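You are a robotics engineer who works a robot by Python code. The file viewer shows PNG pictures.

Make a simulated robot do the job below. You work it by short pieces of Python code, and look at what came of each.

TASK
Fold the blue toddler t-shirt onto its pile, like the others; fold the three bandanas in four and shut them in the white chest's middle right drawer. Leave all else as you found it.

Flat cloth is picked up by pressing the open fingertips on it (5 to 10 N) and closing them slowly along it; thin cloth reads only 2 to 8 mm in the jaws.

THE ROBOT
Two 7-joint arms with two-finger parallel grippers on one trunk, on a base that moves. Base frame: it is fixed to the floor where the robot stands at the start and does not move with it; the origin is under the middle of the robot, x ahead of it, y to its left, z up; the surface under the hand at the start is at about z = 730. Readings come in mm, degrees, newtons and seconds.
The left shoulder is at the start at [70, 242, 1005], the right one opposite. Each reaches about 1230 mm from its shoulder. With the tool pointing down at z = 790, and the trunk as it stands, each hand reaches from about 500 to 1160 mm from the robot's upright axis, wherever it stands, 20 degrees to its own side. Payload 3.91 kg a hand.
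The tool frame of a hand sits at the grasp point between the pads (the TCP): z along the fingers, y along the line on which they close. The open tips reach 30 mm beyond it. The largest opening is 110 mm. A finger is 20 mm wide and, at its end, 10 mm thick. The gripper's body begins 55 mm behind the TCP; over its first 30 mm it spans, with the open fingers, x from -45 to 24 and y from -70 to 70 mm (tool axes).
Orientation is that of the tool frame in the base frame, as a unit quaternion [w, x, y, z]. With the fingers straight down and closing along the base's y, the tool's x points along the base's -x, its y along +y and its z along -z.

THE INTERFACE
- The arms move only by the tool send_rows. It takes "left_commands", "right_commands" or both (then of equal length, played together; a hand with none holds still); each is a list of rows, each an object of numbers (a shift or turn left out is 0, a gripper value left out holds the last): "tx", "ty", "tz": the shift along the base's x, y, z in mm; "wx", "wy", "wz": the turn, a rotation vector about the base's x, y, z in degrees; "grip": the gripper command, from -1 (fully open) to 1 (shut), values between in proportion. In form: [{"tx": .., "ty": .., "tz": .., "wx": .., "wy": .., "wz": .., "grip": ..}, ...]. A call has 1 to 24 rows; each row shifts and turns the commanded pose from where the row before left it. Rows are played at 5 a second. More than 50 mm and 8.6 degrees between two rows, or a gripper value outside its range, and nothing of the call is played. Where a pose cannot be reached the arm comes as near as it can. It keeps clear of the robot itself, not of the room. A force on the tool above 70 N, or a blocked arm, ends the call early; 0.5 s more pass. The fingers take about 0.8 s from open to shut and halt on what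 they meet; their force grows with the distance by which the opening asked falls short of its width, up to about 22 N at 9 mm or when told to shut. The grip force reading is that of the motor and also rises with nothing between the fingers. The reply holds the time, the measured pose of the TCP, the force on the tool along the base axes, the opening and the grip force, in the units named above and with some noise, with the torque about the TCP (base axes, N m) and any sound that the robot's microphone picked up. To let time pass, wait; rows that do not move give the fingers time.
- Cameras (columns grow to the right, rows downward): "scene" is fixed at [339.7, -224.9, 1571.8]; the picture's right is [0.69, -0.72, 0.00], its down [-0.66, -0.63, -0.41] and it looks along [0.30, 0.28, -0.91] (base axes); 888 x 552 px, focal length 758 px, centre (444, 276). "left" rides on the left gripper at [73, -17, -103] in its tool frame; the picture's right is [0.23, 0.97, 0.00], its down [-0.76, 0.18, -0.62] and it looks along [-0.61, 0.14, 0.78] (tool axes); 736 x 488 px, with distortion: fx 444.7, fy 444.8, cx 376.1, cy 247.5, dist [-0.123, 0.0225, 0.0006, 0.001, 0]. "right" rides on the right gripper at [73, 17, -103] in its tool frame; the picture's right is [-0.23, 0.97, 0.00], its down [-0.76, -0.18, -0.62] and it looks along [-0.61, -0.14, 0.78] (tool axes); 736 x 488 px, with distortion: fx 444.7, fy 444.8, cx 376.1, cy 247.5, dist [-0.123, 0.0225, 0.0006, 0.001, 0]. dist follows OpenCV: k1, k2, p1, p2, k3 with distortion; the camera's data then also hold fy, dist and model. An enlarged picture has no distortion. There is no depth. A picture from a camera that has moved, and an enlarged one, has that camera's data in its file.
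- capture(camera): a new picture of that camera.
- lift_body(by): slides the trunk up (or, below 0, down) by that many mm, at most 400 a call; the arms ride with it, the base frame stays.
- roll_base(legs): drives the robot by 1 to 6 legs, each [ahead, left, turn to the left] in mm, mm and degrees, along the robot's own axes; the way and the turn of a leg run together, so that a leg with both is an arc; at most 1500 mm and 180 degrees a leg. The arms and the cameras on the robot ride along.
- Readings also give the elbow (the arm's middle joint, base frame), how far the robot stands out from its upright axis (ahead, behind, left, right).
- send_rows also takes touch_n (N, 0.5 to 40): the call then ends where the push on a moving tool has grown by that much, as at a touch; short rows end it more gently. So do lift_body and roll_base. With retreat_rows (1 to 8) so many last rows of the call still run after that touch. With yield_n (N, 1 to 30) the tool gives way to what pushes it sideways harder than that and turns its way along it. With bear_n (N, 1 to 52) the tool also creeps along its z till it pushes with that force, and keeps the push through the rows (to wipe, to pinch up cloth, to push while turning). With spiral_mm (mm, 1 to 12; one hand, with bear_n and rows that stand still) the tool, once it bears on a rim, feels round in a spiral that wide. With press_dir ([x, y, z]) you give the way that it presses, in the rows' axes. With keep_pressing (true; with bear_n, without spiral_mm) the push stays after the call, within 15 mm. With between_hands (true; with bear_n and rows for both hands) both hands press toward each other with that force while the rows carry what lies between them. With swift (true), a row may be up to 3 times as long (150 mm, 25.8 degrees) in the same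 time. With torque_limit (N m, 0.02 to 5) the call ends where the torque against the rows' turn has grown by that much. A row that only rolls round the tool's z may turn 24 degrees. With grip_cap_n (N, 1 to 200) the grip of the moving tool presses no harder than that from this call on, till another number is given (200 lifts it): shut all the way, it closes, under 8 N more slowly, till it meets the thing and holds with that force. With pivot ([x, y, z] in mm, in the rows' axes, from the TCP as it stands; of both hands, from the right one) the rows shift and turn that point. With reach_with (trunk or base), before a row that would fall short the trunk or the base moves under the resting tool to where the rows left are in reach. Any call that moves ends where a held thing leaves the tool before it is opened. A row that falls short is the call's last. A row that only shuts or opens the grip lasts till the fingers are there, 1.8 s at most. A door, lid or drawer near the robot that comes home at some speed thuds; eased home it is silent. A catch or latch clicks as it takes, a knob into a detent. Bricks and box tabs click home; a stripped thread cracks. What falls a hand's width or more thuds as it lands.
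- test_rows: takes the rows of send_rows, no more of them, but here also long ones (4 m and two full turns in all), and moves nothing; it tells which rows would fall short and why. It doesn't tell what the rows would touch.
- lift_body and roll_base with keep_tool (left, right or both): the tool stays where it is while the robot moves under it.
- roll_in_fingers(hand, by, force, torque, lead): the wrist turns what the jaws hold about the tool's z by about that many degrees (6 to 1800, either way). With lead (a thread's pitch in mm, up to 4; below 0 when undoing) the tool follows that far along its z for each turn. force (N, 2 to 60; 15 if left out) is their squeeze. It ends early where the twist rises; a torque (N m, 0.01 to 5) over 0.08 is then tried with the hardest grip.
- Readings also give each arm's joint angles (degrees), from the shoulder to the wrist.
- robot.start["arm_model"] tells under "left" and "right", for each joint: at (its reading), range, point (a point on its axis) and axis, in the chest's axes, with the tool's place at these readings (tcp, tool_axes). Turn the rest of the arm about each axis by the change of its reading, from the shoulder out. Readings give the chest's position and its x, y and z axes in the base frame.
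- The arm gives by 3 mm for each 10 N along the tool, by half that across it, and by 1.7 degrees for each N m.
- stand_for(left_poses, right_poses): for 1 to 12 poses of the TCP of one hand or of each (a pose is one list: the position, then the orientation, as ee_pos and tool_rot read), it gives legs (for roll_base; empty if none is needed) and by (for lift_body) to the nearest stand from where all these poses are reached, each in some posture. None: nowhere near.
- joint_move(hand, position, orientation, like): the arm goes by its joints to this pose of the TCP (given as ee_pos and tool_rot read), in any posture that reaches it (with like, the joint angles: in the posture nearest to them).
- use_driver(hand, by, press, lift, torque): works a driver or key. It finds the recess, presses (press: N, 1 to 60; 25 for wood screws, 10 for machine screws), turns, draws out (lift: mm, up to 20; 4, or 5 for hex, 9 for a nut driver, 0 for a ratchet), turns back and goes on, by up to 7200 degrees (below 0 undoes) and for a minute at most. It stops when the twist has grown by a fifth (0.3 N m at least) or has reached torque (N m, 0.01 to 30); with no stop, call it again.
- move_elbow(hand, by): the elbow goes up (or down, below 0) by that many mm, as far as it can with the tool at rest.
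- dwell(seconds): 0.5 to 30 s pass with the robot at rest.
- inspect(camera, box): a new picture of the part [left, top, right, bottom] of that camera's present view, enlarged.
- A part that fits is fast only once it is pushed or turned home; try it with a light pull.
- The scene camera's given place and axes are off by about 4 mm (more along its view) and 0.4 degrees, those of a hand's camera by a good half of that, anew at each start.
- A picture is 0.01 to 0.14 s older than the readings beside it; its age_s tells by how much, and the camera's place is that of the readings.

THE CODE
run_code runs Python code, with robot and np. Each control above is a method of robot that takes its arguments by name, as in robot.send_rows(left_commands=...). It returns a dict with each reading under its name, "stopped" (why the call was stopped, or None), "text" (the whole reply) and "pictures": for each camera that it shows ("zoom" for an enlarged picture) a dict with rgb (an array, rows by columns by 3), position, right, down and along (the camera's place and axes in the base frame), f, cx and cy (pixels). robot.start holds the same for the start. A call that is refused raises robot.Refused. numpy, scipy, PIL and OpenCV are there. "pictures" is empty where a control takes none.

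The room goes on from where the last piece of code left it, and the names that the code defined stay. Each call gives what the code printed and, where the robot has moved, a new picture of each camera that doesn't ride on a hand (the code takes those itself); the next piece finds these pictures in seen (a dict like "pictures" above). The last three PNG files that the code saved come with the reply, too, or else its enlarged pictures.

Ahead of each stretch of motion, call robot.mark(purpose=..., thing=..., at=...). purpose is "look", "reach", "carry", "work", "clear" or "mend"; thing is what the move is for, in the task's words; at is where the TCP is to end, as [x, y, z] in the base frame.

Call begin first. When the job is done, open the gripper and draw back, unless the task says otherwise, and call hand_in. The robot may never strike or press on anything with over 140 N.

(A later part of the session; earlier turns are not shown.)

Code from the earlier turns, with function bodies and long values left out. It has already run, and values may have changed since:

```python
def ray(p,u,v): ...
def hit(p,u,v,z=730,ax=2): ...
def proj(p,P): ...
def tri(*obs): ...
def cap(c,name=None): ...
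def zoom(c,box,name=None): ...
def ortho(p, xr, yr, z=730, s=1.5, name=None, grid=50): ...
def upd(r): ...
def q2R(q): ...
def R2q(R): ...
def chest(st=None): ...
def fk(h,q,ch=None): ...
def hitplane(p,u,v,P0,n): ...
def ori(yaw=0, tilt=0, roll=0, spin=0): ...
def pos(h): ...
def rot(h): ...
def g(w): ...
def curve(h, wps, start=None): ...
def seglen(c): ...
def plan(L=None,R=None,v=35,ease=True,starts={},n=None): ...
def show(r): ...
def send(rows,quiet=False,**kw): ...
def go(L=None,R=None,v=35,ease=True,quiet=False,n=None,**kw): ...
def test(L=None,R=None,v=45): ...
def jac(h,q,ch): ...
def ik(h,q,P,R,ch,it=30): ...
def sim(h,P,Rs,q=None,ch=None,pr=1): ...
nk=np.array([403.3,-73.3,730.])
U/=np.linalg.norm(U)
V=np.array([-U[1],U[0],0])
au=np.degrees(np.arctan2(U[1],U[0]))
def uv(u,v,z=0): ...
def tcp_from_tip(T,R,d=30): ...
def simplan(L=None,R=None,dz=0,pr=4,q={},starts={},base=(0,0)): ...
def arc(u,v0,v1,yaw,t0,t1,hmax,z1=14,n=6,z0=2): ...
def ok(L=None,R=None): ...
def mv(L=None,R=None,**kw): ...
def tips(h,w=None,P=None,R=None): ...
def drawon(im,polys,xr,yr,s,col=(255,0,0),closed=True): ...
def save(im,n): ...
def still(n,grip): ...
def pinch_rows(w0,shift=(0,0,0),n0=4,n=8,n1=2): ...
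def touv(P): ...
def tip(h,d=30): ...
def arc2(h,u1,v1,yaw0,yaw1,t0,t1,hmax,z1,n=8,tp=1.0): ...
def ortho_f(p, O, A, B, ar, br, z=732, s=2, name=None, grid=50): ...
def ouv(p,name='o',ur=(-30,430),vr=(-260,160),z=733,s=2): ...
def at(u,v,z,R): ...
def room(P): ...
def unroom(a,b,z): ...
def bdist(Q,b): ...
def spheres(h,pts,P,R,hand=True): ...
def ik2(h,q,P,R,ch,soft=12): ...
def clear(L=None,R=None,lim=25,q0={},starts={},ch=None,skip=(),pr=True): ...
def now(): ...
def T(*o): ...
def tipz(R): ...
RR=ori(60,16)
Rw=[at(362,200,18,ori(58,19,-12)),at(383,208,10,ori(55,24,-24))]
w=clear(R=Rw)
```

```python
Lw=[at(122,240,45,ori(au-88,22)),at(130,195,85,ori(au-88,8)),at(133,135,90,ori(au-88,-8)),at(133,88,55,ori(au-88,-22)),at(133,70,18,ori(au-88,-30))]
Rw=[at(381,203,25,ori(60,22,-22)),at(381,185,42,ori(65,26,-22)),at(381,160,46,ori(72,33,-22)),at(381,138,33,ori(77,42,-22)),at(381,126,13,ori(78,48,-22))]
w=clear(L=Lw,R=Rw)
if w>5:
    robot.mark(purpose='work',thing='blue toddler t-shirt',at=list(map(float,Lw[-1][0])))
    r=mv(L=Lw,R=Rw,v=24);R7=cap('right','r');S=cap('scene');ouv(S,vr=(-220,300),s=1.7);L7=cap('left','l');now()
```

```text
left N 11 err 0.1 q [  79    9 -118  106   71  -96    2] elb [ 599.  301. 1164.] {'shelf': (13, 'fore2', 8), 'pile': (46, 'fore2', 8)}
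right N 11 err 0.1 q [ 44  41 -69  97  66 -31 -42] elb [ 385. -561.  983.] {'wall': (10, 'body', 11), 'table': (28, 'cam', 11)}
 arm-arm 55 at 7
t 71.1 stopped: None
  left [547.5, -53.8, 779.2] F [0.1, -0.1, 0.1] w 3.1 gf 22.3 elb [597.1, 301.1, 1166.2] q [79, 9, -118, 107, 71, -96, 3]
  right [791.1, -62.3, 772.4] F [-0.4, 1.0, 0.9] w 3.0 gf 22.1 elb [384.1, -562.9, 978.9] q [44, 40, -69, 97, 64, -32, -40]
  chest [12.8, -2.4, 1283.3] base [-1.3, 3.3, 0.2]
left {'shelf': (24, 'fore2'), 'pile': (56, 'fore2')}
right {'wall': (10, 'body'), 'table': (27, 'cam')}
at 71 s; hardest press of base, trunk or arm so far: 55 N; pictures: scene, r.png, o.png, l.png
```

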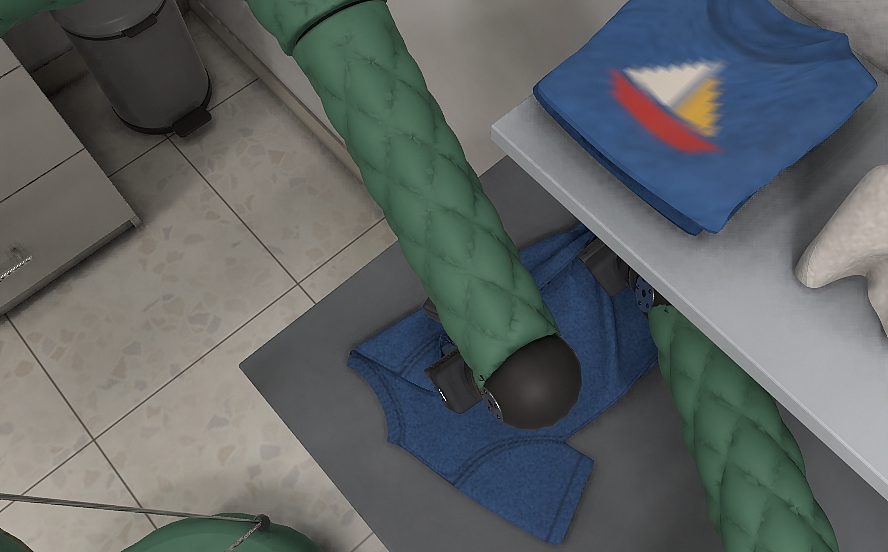

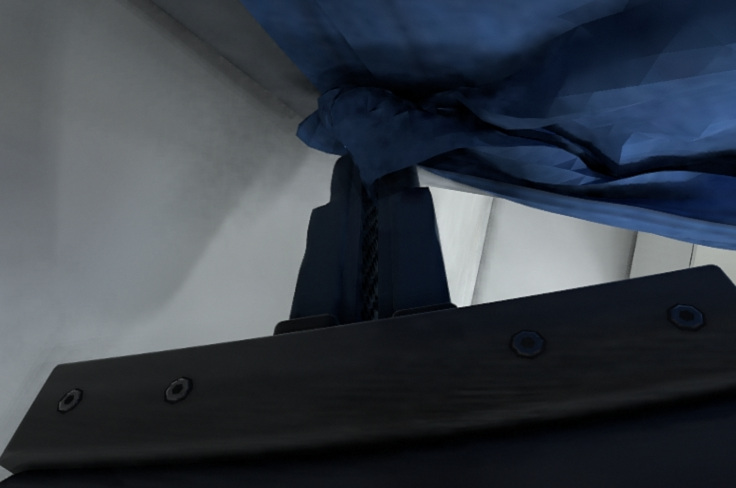

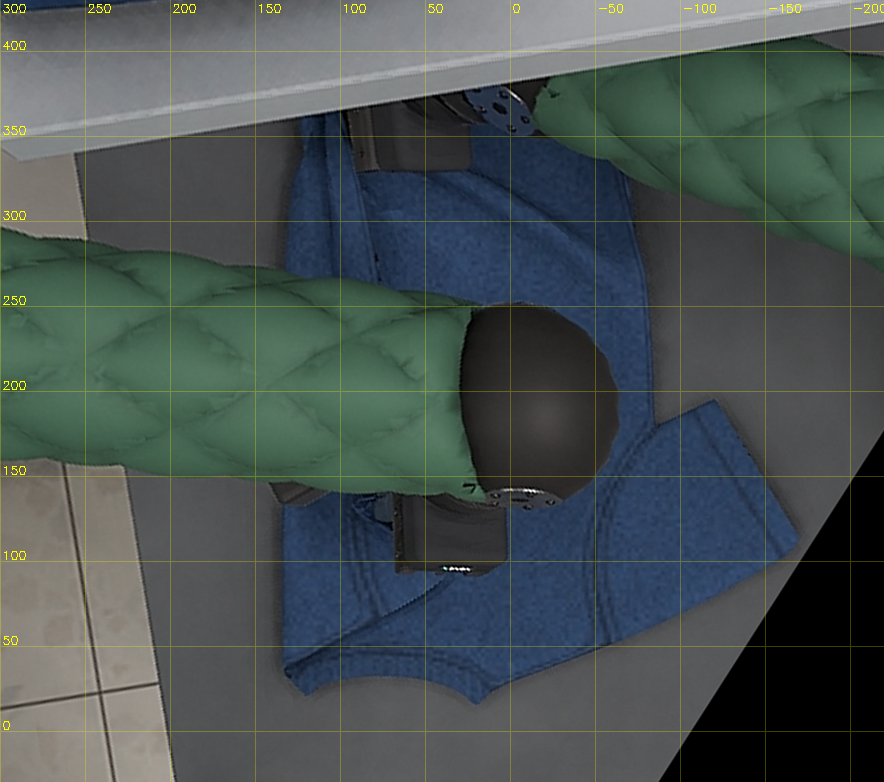

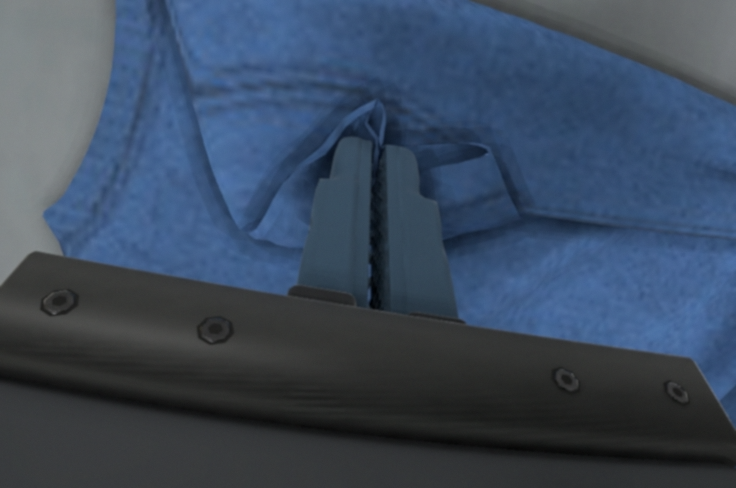

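```python
Lw=[at(135,95,65,ori(au-88,-22)),at(138,130,102,ori(au-88,-14)),at(138,158,116,ori(au-88,-10))]
Rw=[at(381,136,35,ori(76,44,-22)),at(381,152,55,ori(74,40,-22)),at(381,165,64,ori(72,38,-22))]
w=clear(L=Lw,R=Rw)
if w>5:
    robot.mark(purpose='mend',thing='blue toddler t-shirt',at=list(map(float,Lw[-1][0])))
    r=mv(L=Lw,R=Rw,v=22);R7=cap('right','r');S=cap('scene');ouv(S,vr=(-220,300),s=1.7);L7=cap('left','l');now()
```

```text
left N 6 err 0.0 q [  85   30 -111  121   72  -83   -8] elb [ 555.  485. 1228.] {'shelf': (-3, 'fore2', 5), 'pile': (29, 'fore2', 5)}
right N 6 err 0.0 q [ 46  35 -66 102  44 -50 -17] elb [ 418. -523.  971.] {'wall': (10, 'body', 0), 'table': (27, 'cam', 0)}
 arm-arm 64 at 4
at 71 s; hardest press of base, trunk or arm so far: 55 N; pictures: none, as the robot has not moved
```

```python
Lw=[at(135,95,65,ori(au-88,-20,8)),at(138,130,102,ori(au-88,-12,13)),at(138,158,116,ori(au-88,-8,14))]
w=clear(L=Lw,R=Rw)
if w>5:
    robot.mark(purpose='mend',thing='blue toddler t-shirt',at=list(map(float,Lw[-1][0])))
    r=mv(L=Lw,R=Rw,v=22);R7=cap('right','r');S=cap('scene');ouv(S,vr=(-220,300),s=1.7);L7=cap('left','l');now()
```

```text
left N 6 err 0.0 q [  87   31 -114  127   57  -79    2] elb [ 550.  497. 1239.] {'shelf': (23, 'fore2', 1), 'pile': (54, 'fore2', 1)}
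right N 6 err 0.0 q [ 46  35 -66 102  44 -50 -17] elb [ 418. -523.  971.] {'wall': (10, 'body', 0), 'table': (27, 'cam', 0)}
 arm-arm 69 at 0
t 73.6 stopped: None
  left [568.1, 45.4, 878.6] F [-0.5, -0.5, -0.7] w 3.1 gf 22.9 elb [544.0, 497.8, 1236.7] q [86, 32, -114, 127, 56, -79, 2]
  right [797.3, -17.4, 826.4] F [0.6, -0.3, -0.5] w 3.0 gf 22.1 elb [415.8, -520.9, 970.4] q [46, 35, -66, 102, 44, -51, -18]
  chest [12.6, -0.1, 1284.0] base [-1.3, 3.3, 0.2]
left {'shelf': (50, 'fore2')}
right {'shelf': (64, 'fore2'), 'wall': (16, 'body')}
at 74 s; hardest press of base, trunk or arm so far: 55 N; pictures: scene, r.png, o.png, l.png
```

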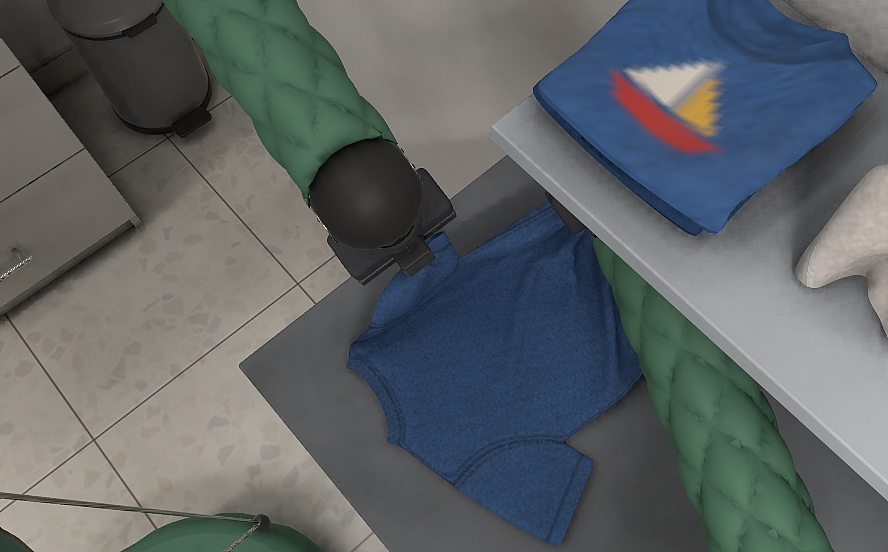

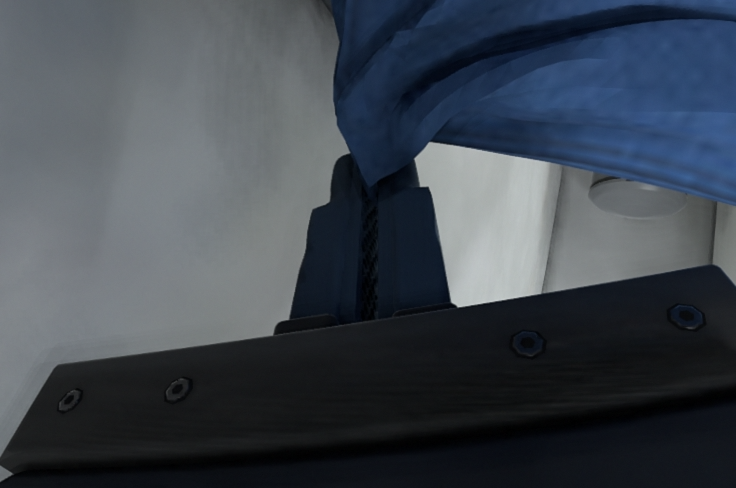

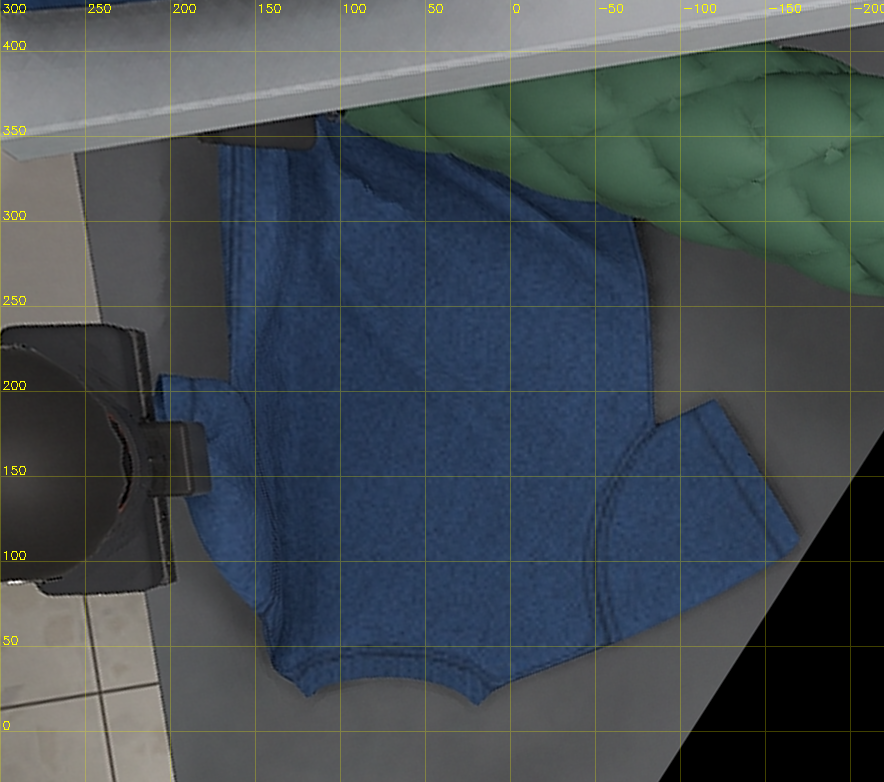

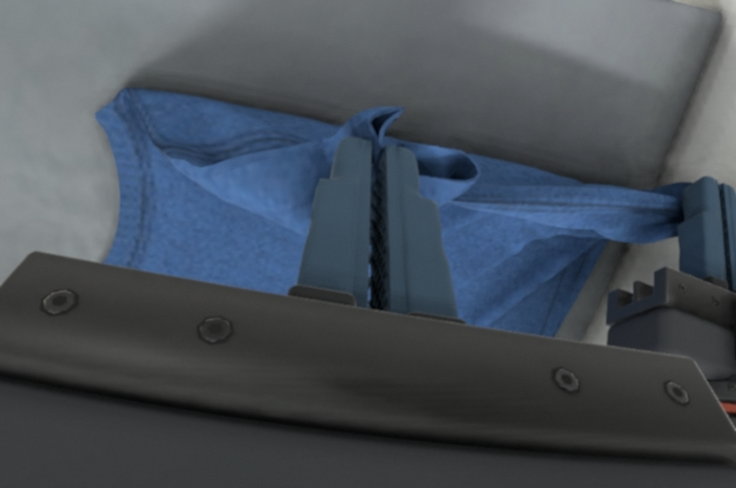

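```python
for p_ in [(128,90),(230,103),(335,123),(480,157),(600,182)]: print(touv(hit(L7,*p_,z=735)))
zoom('left',[430,120,736,340],'z2');zoom('left',[80,60,420,280],'z3');
```

```text
[ 38.8 144.5   5. ]
[ 90.1 145.9   5. ]
[148.9 144.7   5. ]
[248.9 140.3   5. ]
[359.5 139.6   5. ]
at 74 s; hardest press of base, trunk or arm so far: 55 N; pictures: z2.png, z3.png
```

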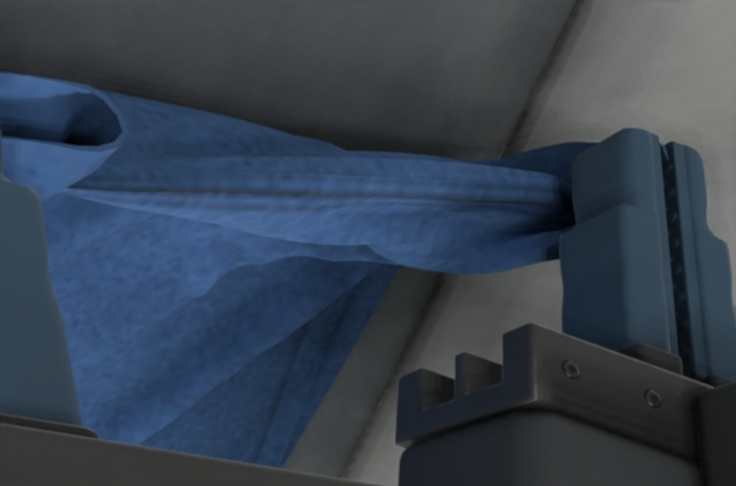

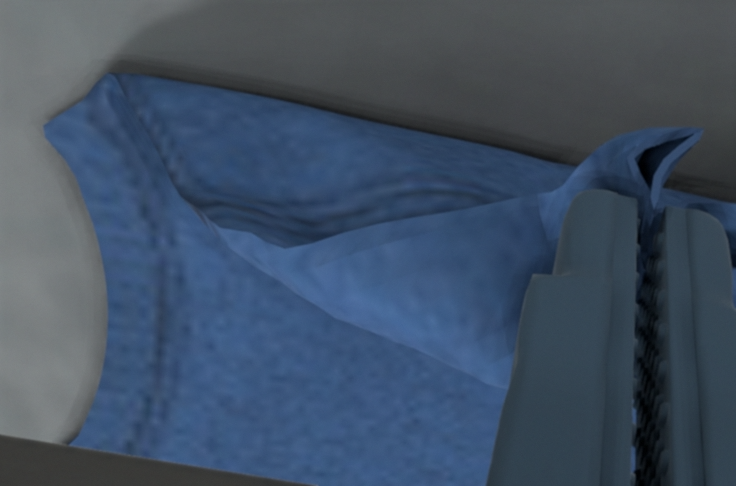

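```python
def circ(vc,r,deg): a=np.radians(deg);return vc+r*np.cos(a),r*np.sin(a)
Lw=[];Rw=[]
for dg,rl,rr,tl,tr in [(88,132,66,-12,42),(110,130,64,-20,46),(132,126,61,-26,49),(153,121,57,-30,50),(172,115,52,-32,50)]:
    v_,z_=circ(151,rl,dg);Lw.append(at(138,v_,z_,ori(au-88,tl,14)))
    v_,z_=circ(150,rr,dg);Rw.append(at(381,v_,max(z_,11),ori(76,tr,-24)))
w=clear(L=Lw,R=Rw)
if w>5:
    robot.mark(purpose='work',thing='blue toddler t-shirt',at=list(map(float,Lw[-1][0])))
    r=mv(L=Lw,R=Rw,v=22);R7=cap('right','r');S=cap('scene');ouv(S,vr=(-220,300),s=1.7);L7=cap('left','l');now()
```

```text
left N 8 err 0.1 q [  79    4 -120  108   62  -99   14] elb [ 601.  255. 1162.] {'shelf': (10, 'fore2', 6), 'pile': (40, 'fore2', 6)}
right N 8 err 0.1 q [ 42  43 -69  98  64 -28 -42] elb [ 368. -584.  985.] {'wall': (13, 'body', 2), 'table': (21, 'cam', 8)}
 arm-arm 77 at 7
t 76.9 stopped: None
  left [533.4, -82.6, 780.4] F [0.0, 0.3, 0.0] w 3.0 gf 22.0 elb [594.9, 258.7, 1163.5] q [79, 5, -120, 109, 61, -99, 15]
  right [783.7, -87.0, 770.1] F [-0.7, 0.8, 0.2] w 3.0 gf 21.4 elb [365.4, -583.9, 983.2] q [42, 43, -69, 98, 63, -28, -40]
  chest [12.1, -2.8, 1285.0] base [-1.3, 3.3, 0.2]
left {'shelf': (25, 'fore2'), 'pile': (55, 'fore2'), 'table': (65, 'body')}
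right {'wall': (19, 'body'), 'table': (21, 'cam')}
at 77 s; hardest press of base, trunk or arm so far: 55 N; pictures: scene, r.png, o.png, l.png
```

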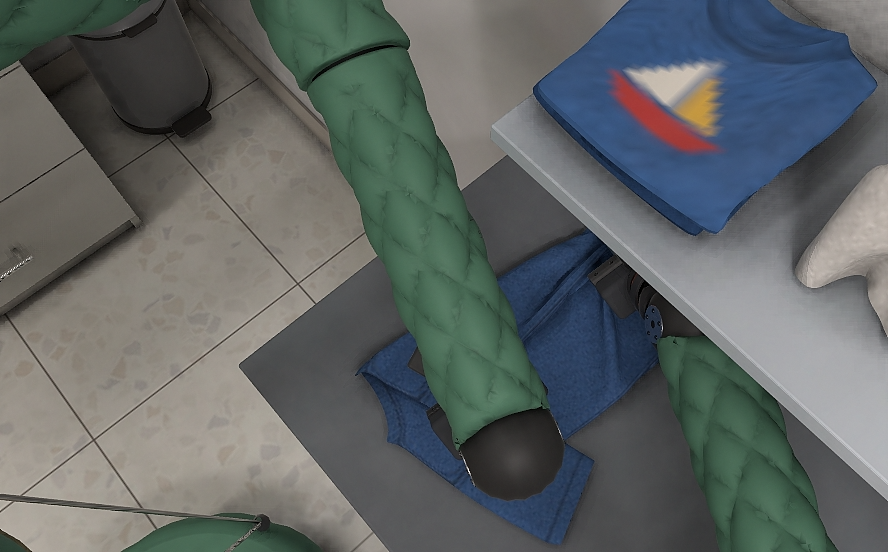

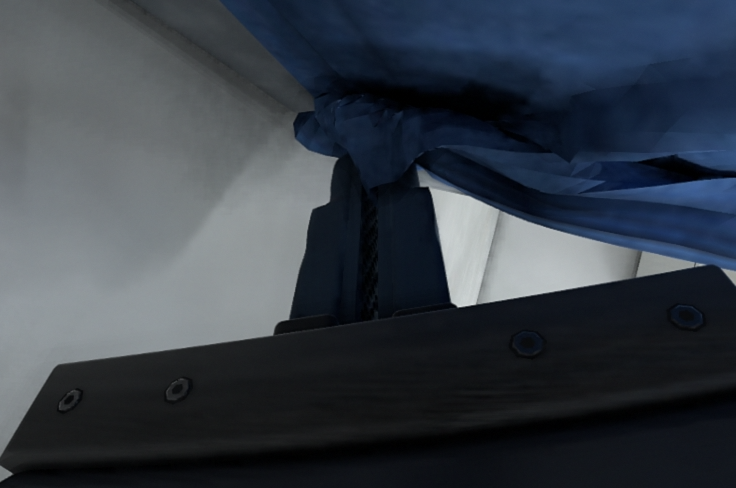

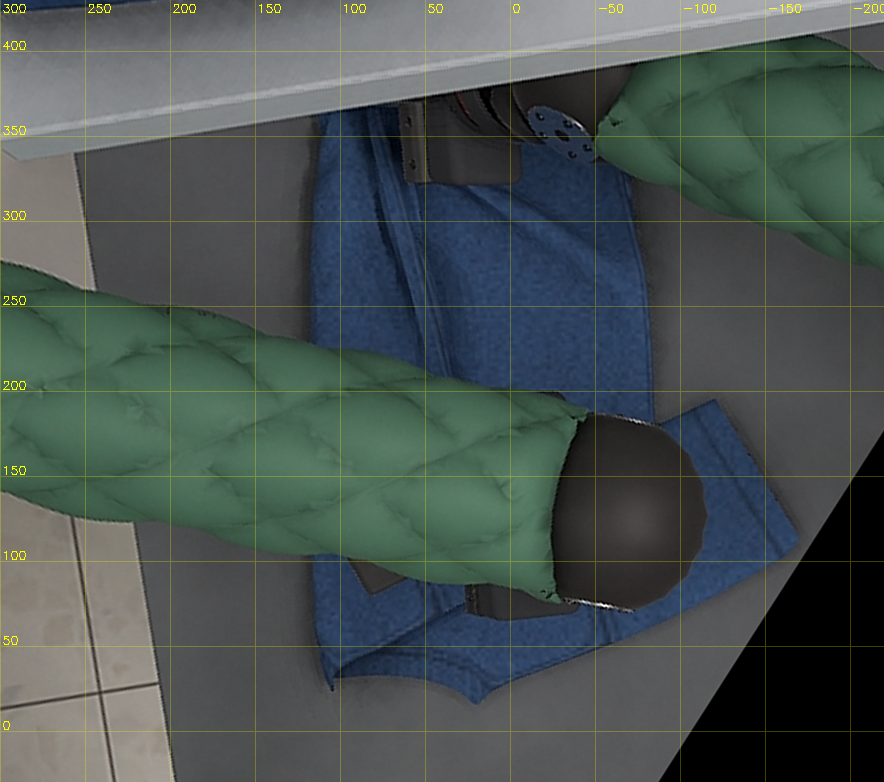

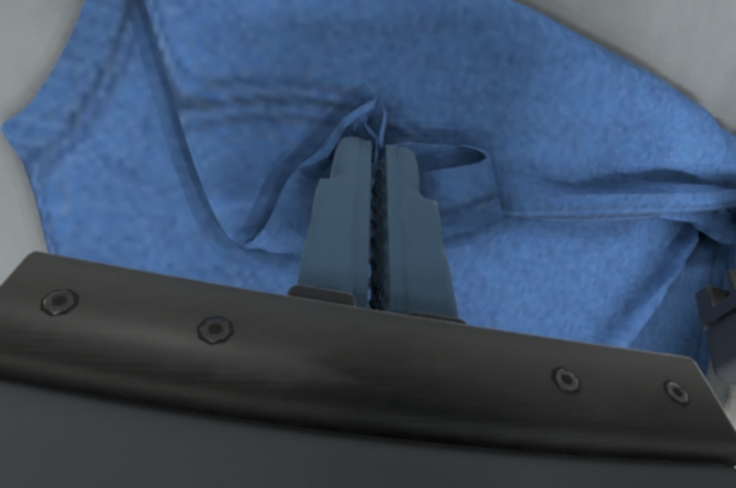

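```python
Lw=[at(138,70,62,ori(au-88,-26,14)),at(137,135,100,ori(au-88,-14,14)),at(136,185,92,ori(au-88,-6,12)),at(135,150,72,ori(au-88,-18,10)),at(134,118,42,ori(au-88,-30,6)),at(134,104,12,ori(au-88,-36,3))]
Rw=[at(381,118,35,ori(76,48,-24)),at(381,155,52,ori(76,42,-24)),at(381,180,46,ori(76,40,-24)),at(381,158,44,ori(76,46,-24)),at(381,138,30,ori(76,50,-24)),at(381,130,10,ori(76,52,-24))]
w=clear(L=Lw,R=Rw)
if w>5:
    robot.mark(purpose='mend',thing='blue toddler t-shirt',at=list(map(float,Lw[-1][0])))
    r=mv(L=Lw,R=Rw,v=24);R7=cap('right','r');S=cap('scene');ouv(S,vr=(-220,300),s=1.7);L7=cap('left','l');now()
```

```text
left N 12 err 0.1 q [  80    9 -121  107   69  -98    5] elb [ 600.  300. 1175.] {'shelf': (22, 'fore2', 1), 'pile': (53, 'fore2', 2), 'table': (58, 'body', 12)}
right N 12 err 0.0 q [ 43  40 -70  96  65 -26 -42] elb [ 382. -564.  976.] {'wall': (9, 'body', 6), 'table': (15, 'cam', 12)}
 arm-arm 80 at 12
t 80.7 stopped: None
  left [553.5, -22.0, 774.0] F [0.3, 0.4, 1.4] w 3.0 gf 21.7 elb [596.0, 301.4, 1173.8] q [80, 10, -121, 107, 68, -99, 5]
  right [793.4, -57.7, 768.6] F [-0.2, 0.1, 1.1] w 3.0 gf 22.3 elb [380.9, -565.2, 973.3] q [43, 40, -70, 96, 65, -26, -43]
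  chest [11.4, -2.6, 1284.7] base [-1.3, 3.3, 0.2]
left {'shelf': (38, 'fore2'), 'pile': (69, 'fore2'), 'table': (59, 'body')}
right {'wall': (10, 'body'), 'table': (15, 'cam')}
at 81 s; hardest press of base, trunk or arm so far: 55 N; pictures: scene, r.png, o.png, l.png
```

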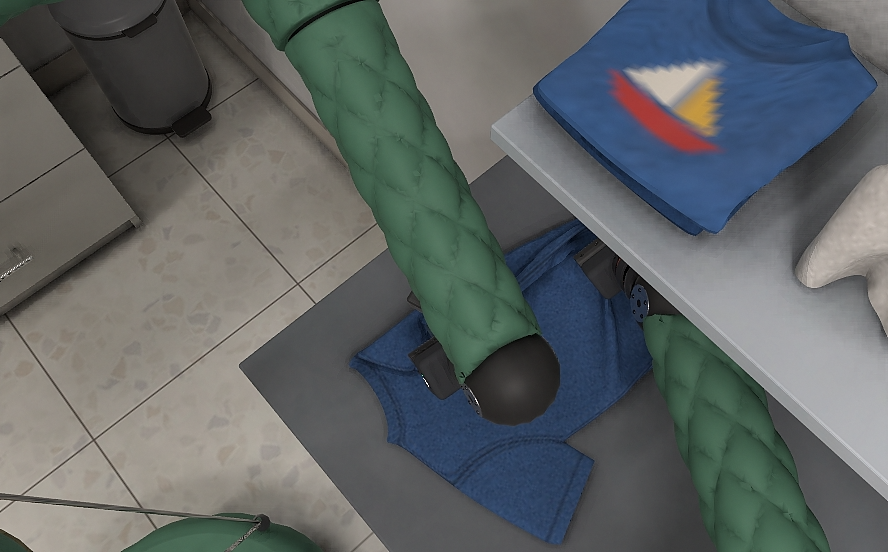

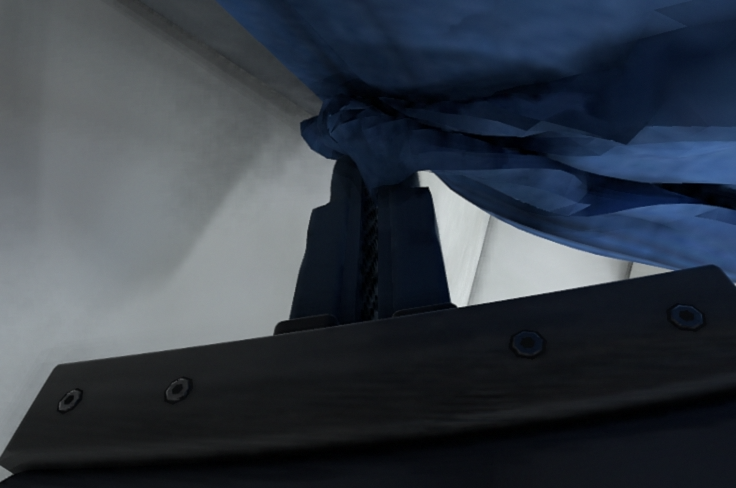

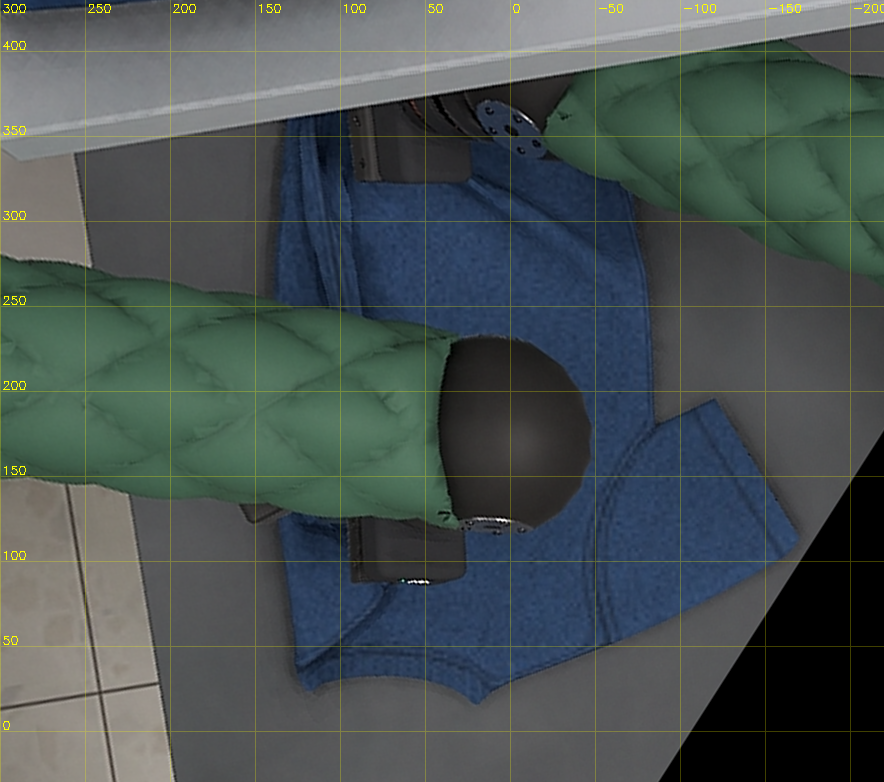

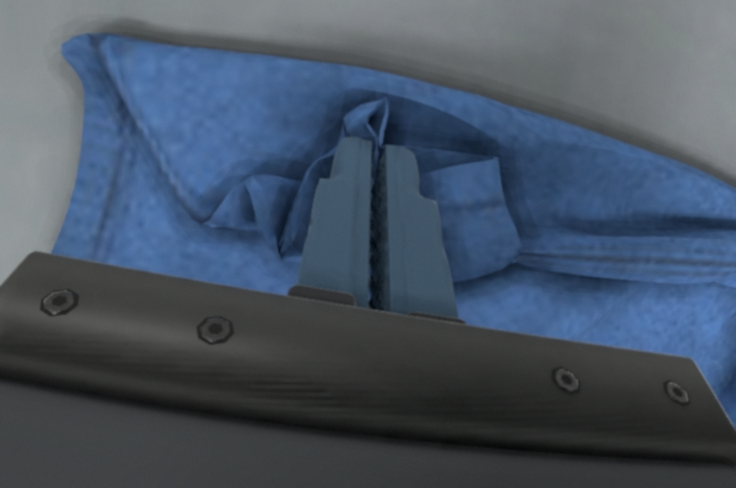

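```python
Lw=[at(135,135,62,ori(au-88,-22,8)),at(134,200,85,ori(au-88,0,6)),at(132,252,55,ori(au-88,16,2)),at(130,276,22,ori(au-88,24,0))]
Rw=[at(381,150,34,ori(72,44,-24)),at(381,178,42,ori(66,34,-24)),at(382,202,28,ori(60,26,-24)),at(382,212,12,ori(56,24,-24))]
w=clear(L=Lw,R=Rw)
if w>5:
    robot.mark(purpose='mend',thing='blue toddler t-shirt',at=list(map(float,Lw[-1][0])))
    r=mv(L=Lw,R=Rw,v=26);R7=cap('right','r');S=cap('scene');ouv(S,vr=(-220,300),s=1.7);L7=cap('left','l');now()
```

```text
left N 12 err 0.1 q [  77   53 -112  115   85  -45  -44] elb [ 413.  653. 1191.] {'shelf': (34, 'fore2', 2), 'table': (59, 'body', 0)}
right N 12 err 0.2 q [ 43  22 -66  95  22 -73   3] elb [ 437. -411.  920.] {'wall': (10, 'body', 0), 'table': (15, 'cam', 0)}
 arm-arm 74 at 3
t 85.0 stopped: None
  left [599.2, 175.7, 781.4] F [-0.5, -0.6, 0.1] w 3.0 gf 22.3 elb [411.7, 653.0, 1187.2] q [76, 52, -112, 114, 85, -46, -43]
  right [806.4, 38.8, 776.5] F [0.0, 0.3, -0.5] w 3.0 gf 22.1 elb [433.2, -410.2, 923.6] q [43, 22, -66, 95, 22, -73, 3]
  chest [12.7, 3.9, 1283.6] base [-1.3, 3.3, 0.2]
left {}
right {'wall': (17, 'body'), 'table': (55, 'body')}
at 85 s; hardest press of base, trunk or arm so far: 55 N; pictures: scene, r.png, o.png, l.png
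```

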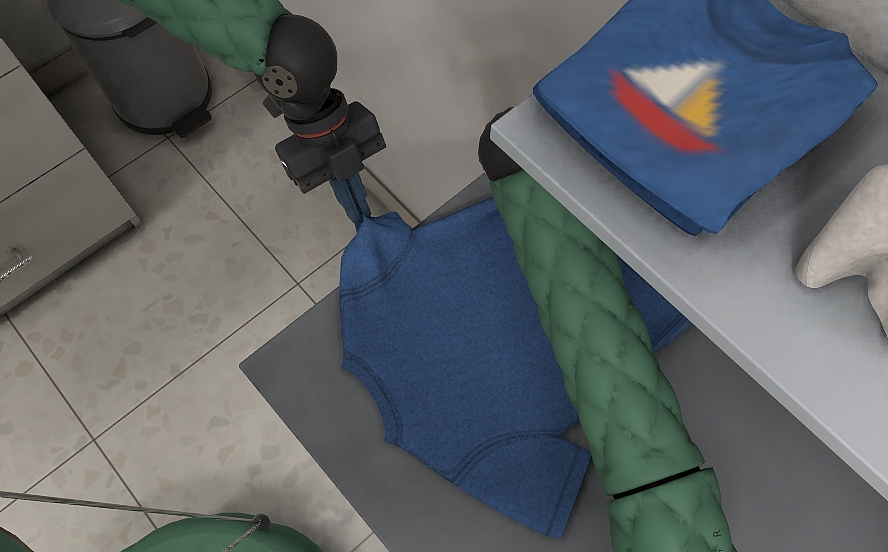

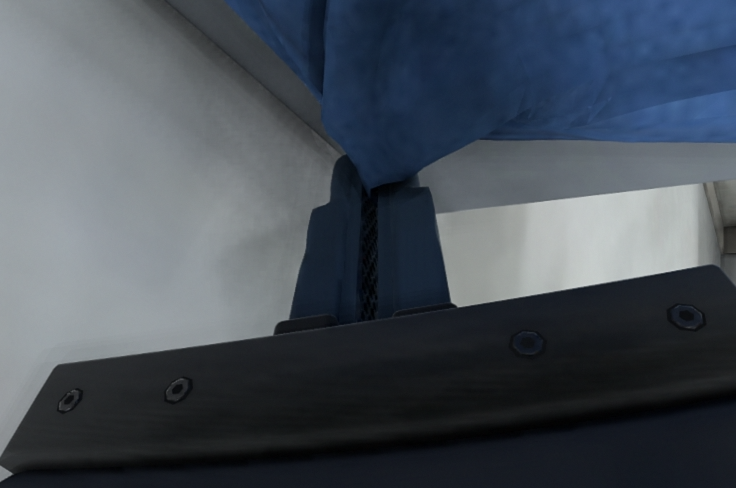

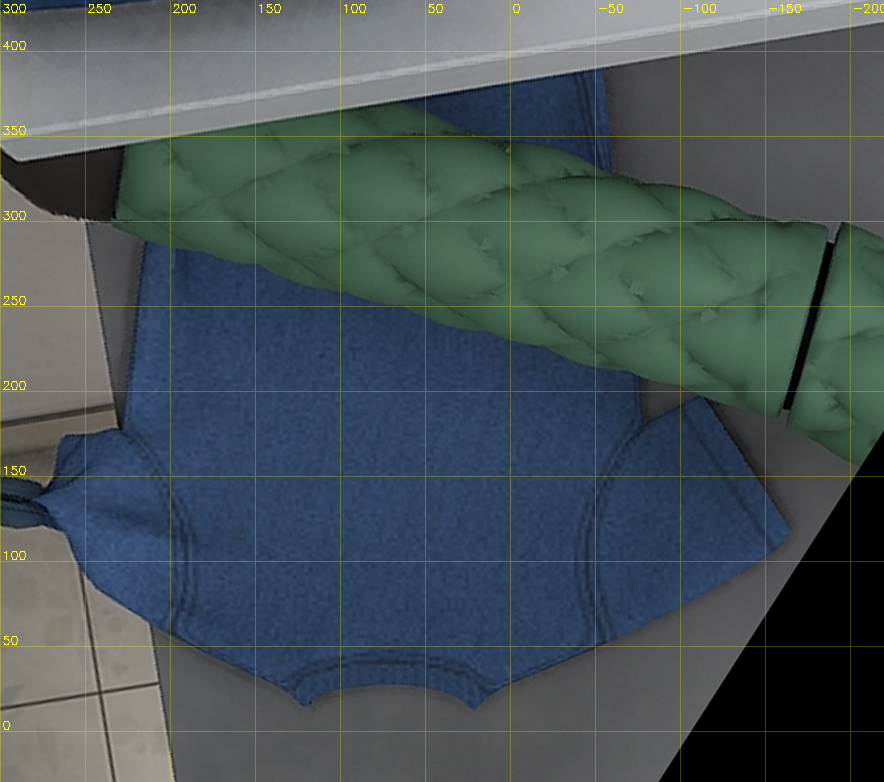

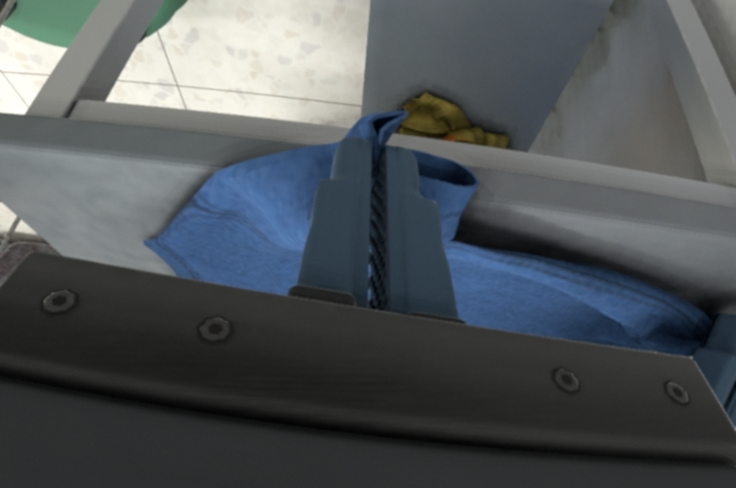

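```python
Rw=[at(381,212,6,ori(56,24,-20))+(g(26),),at(372,212,30,ori(50,20,-12))+(g(30),),at(352,200,52,ori(40,18,-4))+(g(30),)]
w=clear(R=Rw)
if w>5:
    robot.mark(purpose='mend',thing='blue toddler t-shirt',at=list(map(float,Rw[-1][0])))
    r=mv(R=Rw,v=20);R7=cap('right','r');ortho_f(R7,nk,U,V,(260,420),(90,260),z=738,s=4.5,name='o',grid=20)
```

```text
right N 6 err 0.0 q [ 42  20 -57  96  37 -87  16] elb [ 437. -395.  914.] {'shelf': (45, 'fore2', 6), 'wall': (6, 'body', 3), 'table': (53, 'body', 1)}
 arm-arm 93 at 0
t 87.8 stopped: None
  left [598.9, 175.6, 780.9] F [-0.3, 0.1, -0.2] w 3.0 gf 22.2 elb [411.3, 652.9, 1185.5] q [76, 52, -112, 114, 85, -46, -43]
  right [784.3, 35.3, 813.2] F [0.0, -0.4, 0.1] w 29.2 gf 0.0 elb [436.9, -397.6, 912.9] q [42, 20, -57, 96, 37, -87, 16]
  chest [12.8, 4.0, 1283.6] base [-1.3, 3.3, 0.2]
at 88 s; hardest press of base, trunk or arm so far: 55 N; pictures: scene, r.png, o.png
```

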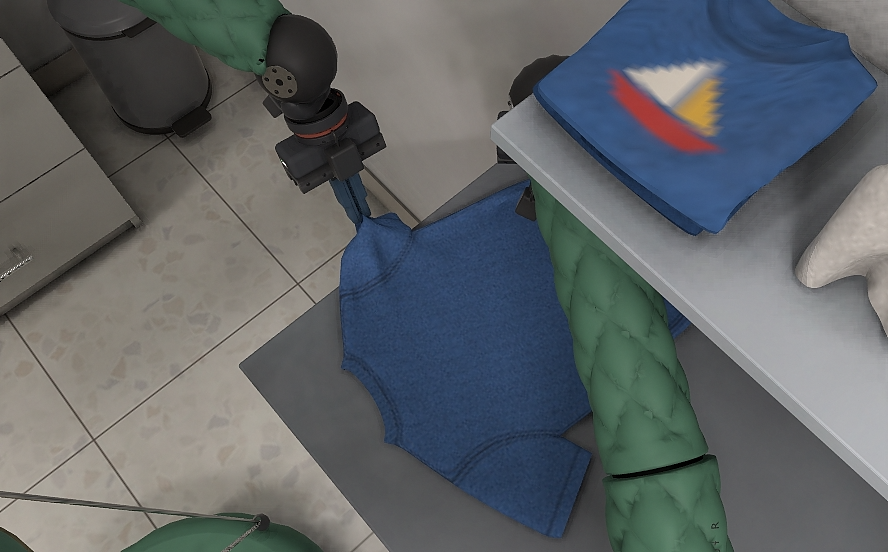

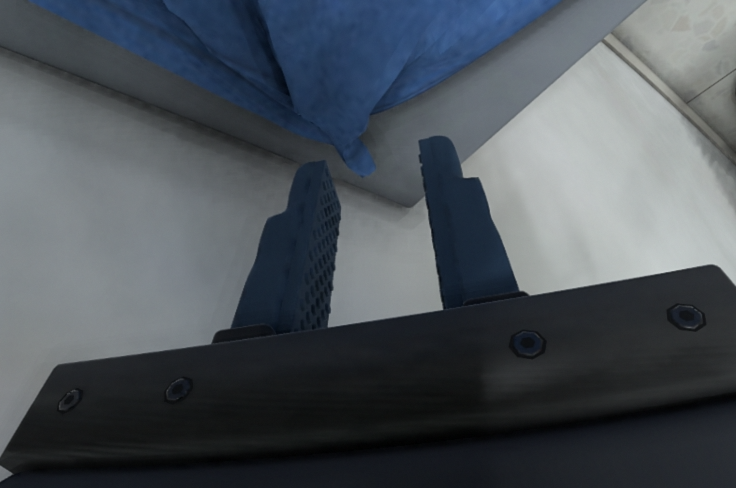

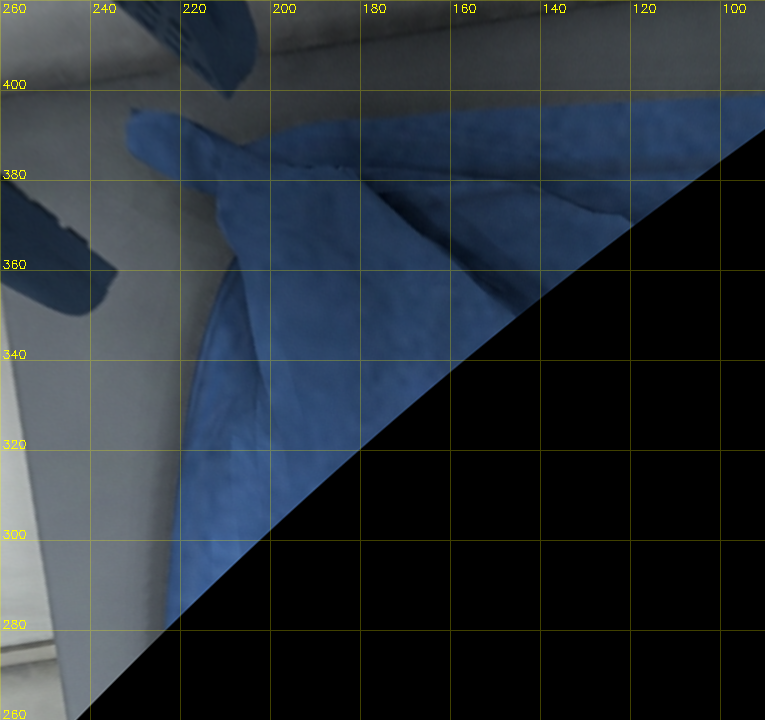

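```python
RR=ori(-16,21)
Rw=[at(372,205,42,ori(10,21))+(g(42),),at(386,209,22,RR)+(g(48),),at(388,209,5,RR)+(g(48),)]
w=clear(R=Rw)
print(room([p for f in tips('right',48,*Rw[-1][:2]) for p in f])[:,0].max())
if w>4:
    robot.mark(purpose='reach',thing='blue toddler t-shirt',at=list(map(float,Rw[-1][0])))
    r=mv(R=Rw,v=24);R7=cap('right','r')
```

```text
right N 11 err 0.2 q [ 36  10 -49  87  15 -94  63] elb [ 412. -301.  865.] {'shelf': (47, 'fore2', 0), 'wall': (8, 'body', 11), 'table': (55, 'upper', 11)}
 arm-arm 73 at 10
-9.637046272735489
t 91.4 stopped: None
  left [599.0, 175.4, 781.0] F [-0.5, 0.7, -0.5] w 3.0 gf 21.9 elb [414.2, 651.5, 1185.0] q [76, 52, -112, 114, 85, -46, -43]
  right [818.6, 38.0, 767.0] F [1.4, -0.9, 0.1] w 46.9 gf 0.0 elb [410.3, -309.1, 865.6] q [36, 10, -50, 87, 15, -94, 63]
  chest [11.7, 4.4, 1283.0] base [-1.3, 3.3, 0.2]
at 91 s; hardest press of base, trunk or arm so far: 55 N; pictures: scene, r.png
```

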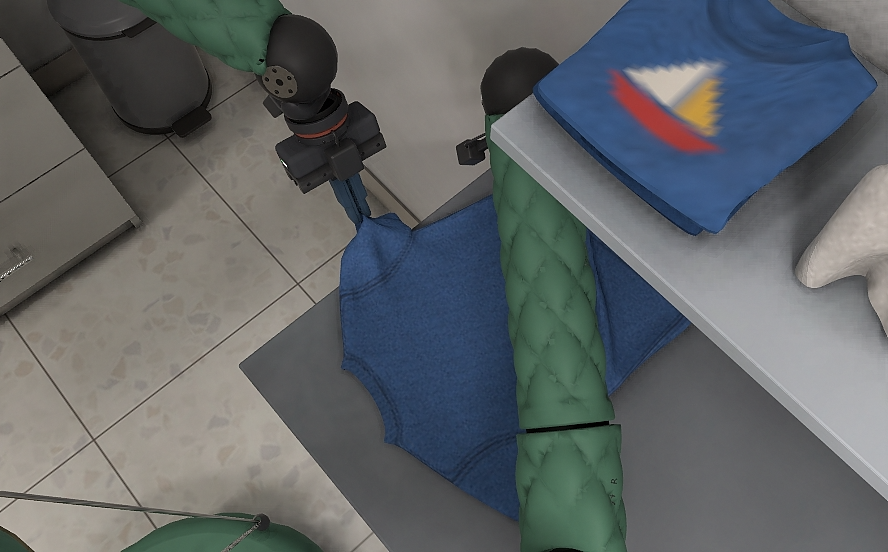

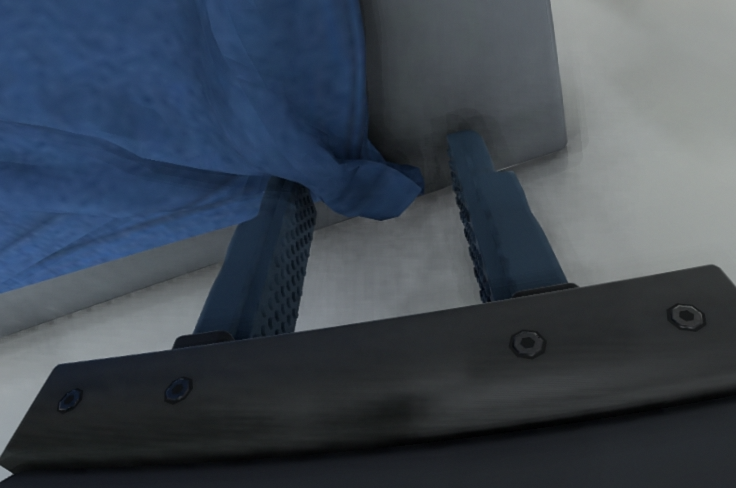

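```python
yv=rot('right')[:,1].copy();yv[2]=0;yv/=np.linalg.norm(yv);print(yv)
robot.mark(purpose='reach',thing='blue toddler t-shirt',at=list(map(float,pos('right')-yv*21)))
r=send(dict(right_commands=pinch_rows(47,-yv*21,n0=3,n=8,n1=3)),bear_n=5,press_dir=[0,0,-1])
print(touv(tip('right')));R7=cap('right','r')
```

```text
[0.3 1.  0. ]
t 94.4 stopped: None
  left [598.9, 175.5, 780.8] F [-0.7, -0.8, -0.4] w 3.0 gf 21.7 elb [413.9, 650.8, 1186.4] q [76, 52, -112, 114, 85, -46, -43]
  right [811.8, 19.6, 762.7] F [0.1, 0.4, 5.8] w 3.2 gf 19.1 elb [401.2, -323.4, 861.9] q [35, 12, -49, 88, 15, -94, 63]
  chest [11.3, 4.6, 1283.2] base [-1.3, 3.3, 0.2]
[385.8 186.2   4.7]
at 94 s; hardest press of base, trunk or arm so far: 55 N; pictures: scene, r.png
```

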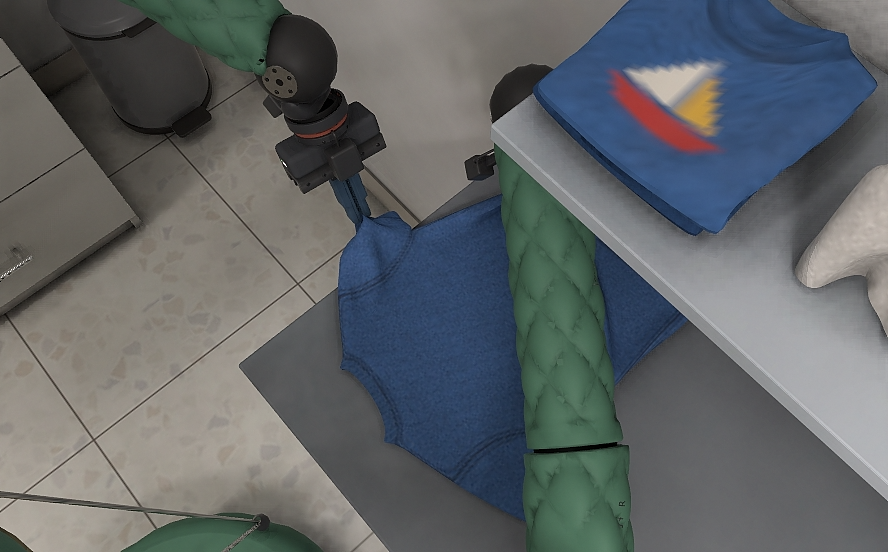

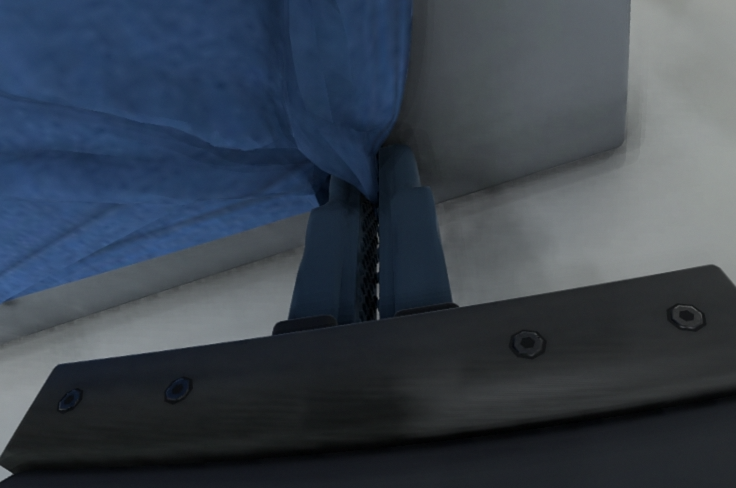

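```python
Lw=[at(132,262,48,ori(au-88,20)),at(134,222,80,ori(au-88,6,3)),at(136,172,82,ori(au-88,-10,5)),at(137,128,50,ori(au-88,-26,5)),at(137,108,13,ori(au-88,-36,3))]
Rw=[at(386,182,14,ori(-15,23,4)),at(387,168,26,ori(-14,25,12)),at(388,148,29,ori(-13,26,21)),at(388,128,21,ori(-12,26,30)),at(388,114,7,ori(-12,26,38))]
w=clear(L=Lw,R=Rw)
if w>5:
    robot.mark(purpose='work',thing='blue toddler t-shirt',at=list(map(float,Lw[-1][0])))
    r=mv(L=Lw,R=Rw,v=24);R7=cap('right','r');S=cap('scene');ouv(S,vr=(-220,300),s=1.7);L7=cap('left','l');now()
```

```text
left N 12 err 0.1 q [  81    9 -122  107   70  -97    5] elb [ 602.  300. 1182.] {'shelf': (31, 'fore2', 10), 'table': (59, 'body', 12)}
right N 12 err 0.0 q [ 20  23 -34 101  34 -59  58] elb [ 276. -434.  823.] {'wall': (14, 'body', 0), 'table': (21, 'upper', 10), 'heaps': (10, 'upper', 11)}
 arm-arm 17 at 12
t 98.9 stopped: None
  left [558.3, -18.2, 773.0] F [-0.3, -0.1, -0.5] w 3.0 gf 22.2 elb [597.5, 298.9, 1181.7] q [81, 9, -122, 107, 69, -97, 5]
  right [791.2, -67.3, 766.9] F [1.0, 0.5, 0.0] w 3.9 gf 19.3 elb [275.3, -435.3, 821.2] q [20, 23, -34, 101, 32, -58, 58]
  chest [11.6, -0.7, 1283.5] base [-1.3, 3.3, 0.2]
left {'shelf': (35, 'fore2'), 'pile': (66, 'fore2'), 'table': (58, 'body')}
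right {'wall': (41, 'body'), 'table': (20, 'upper'), 'heaps': (10, 'upper')}
at 99 s; hardest press of base, trunk or arm so far: 55 N; pictures: scene, r.png, o.png, l.png
```

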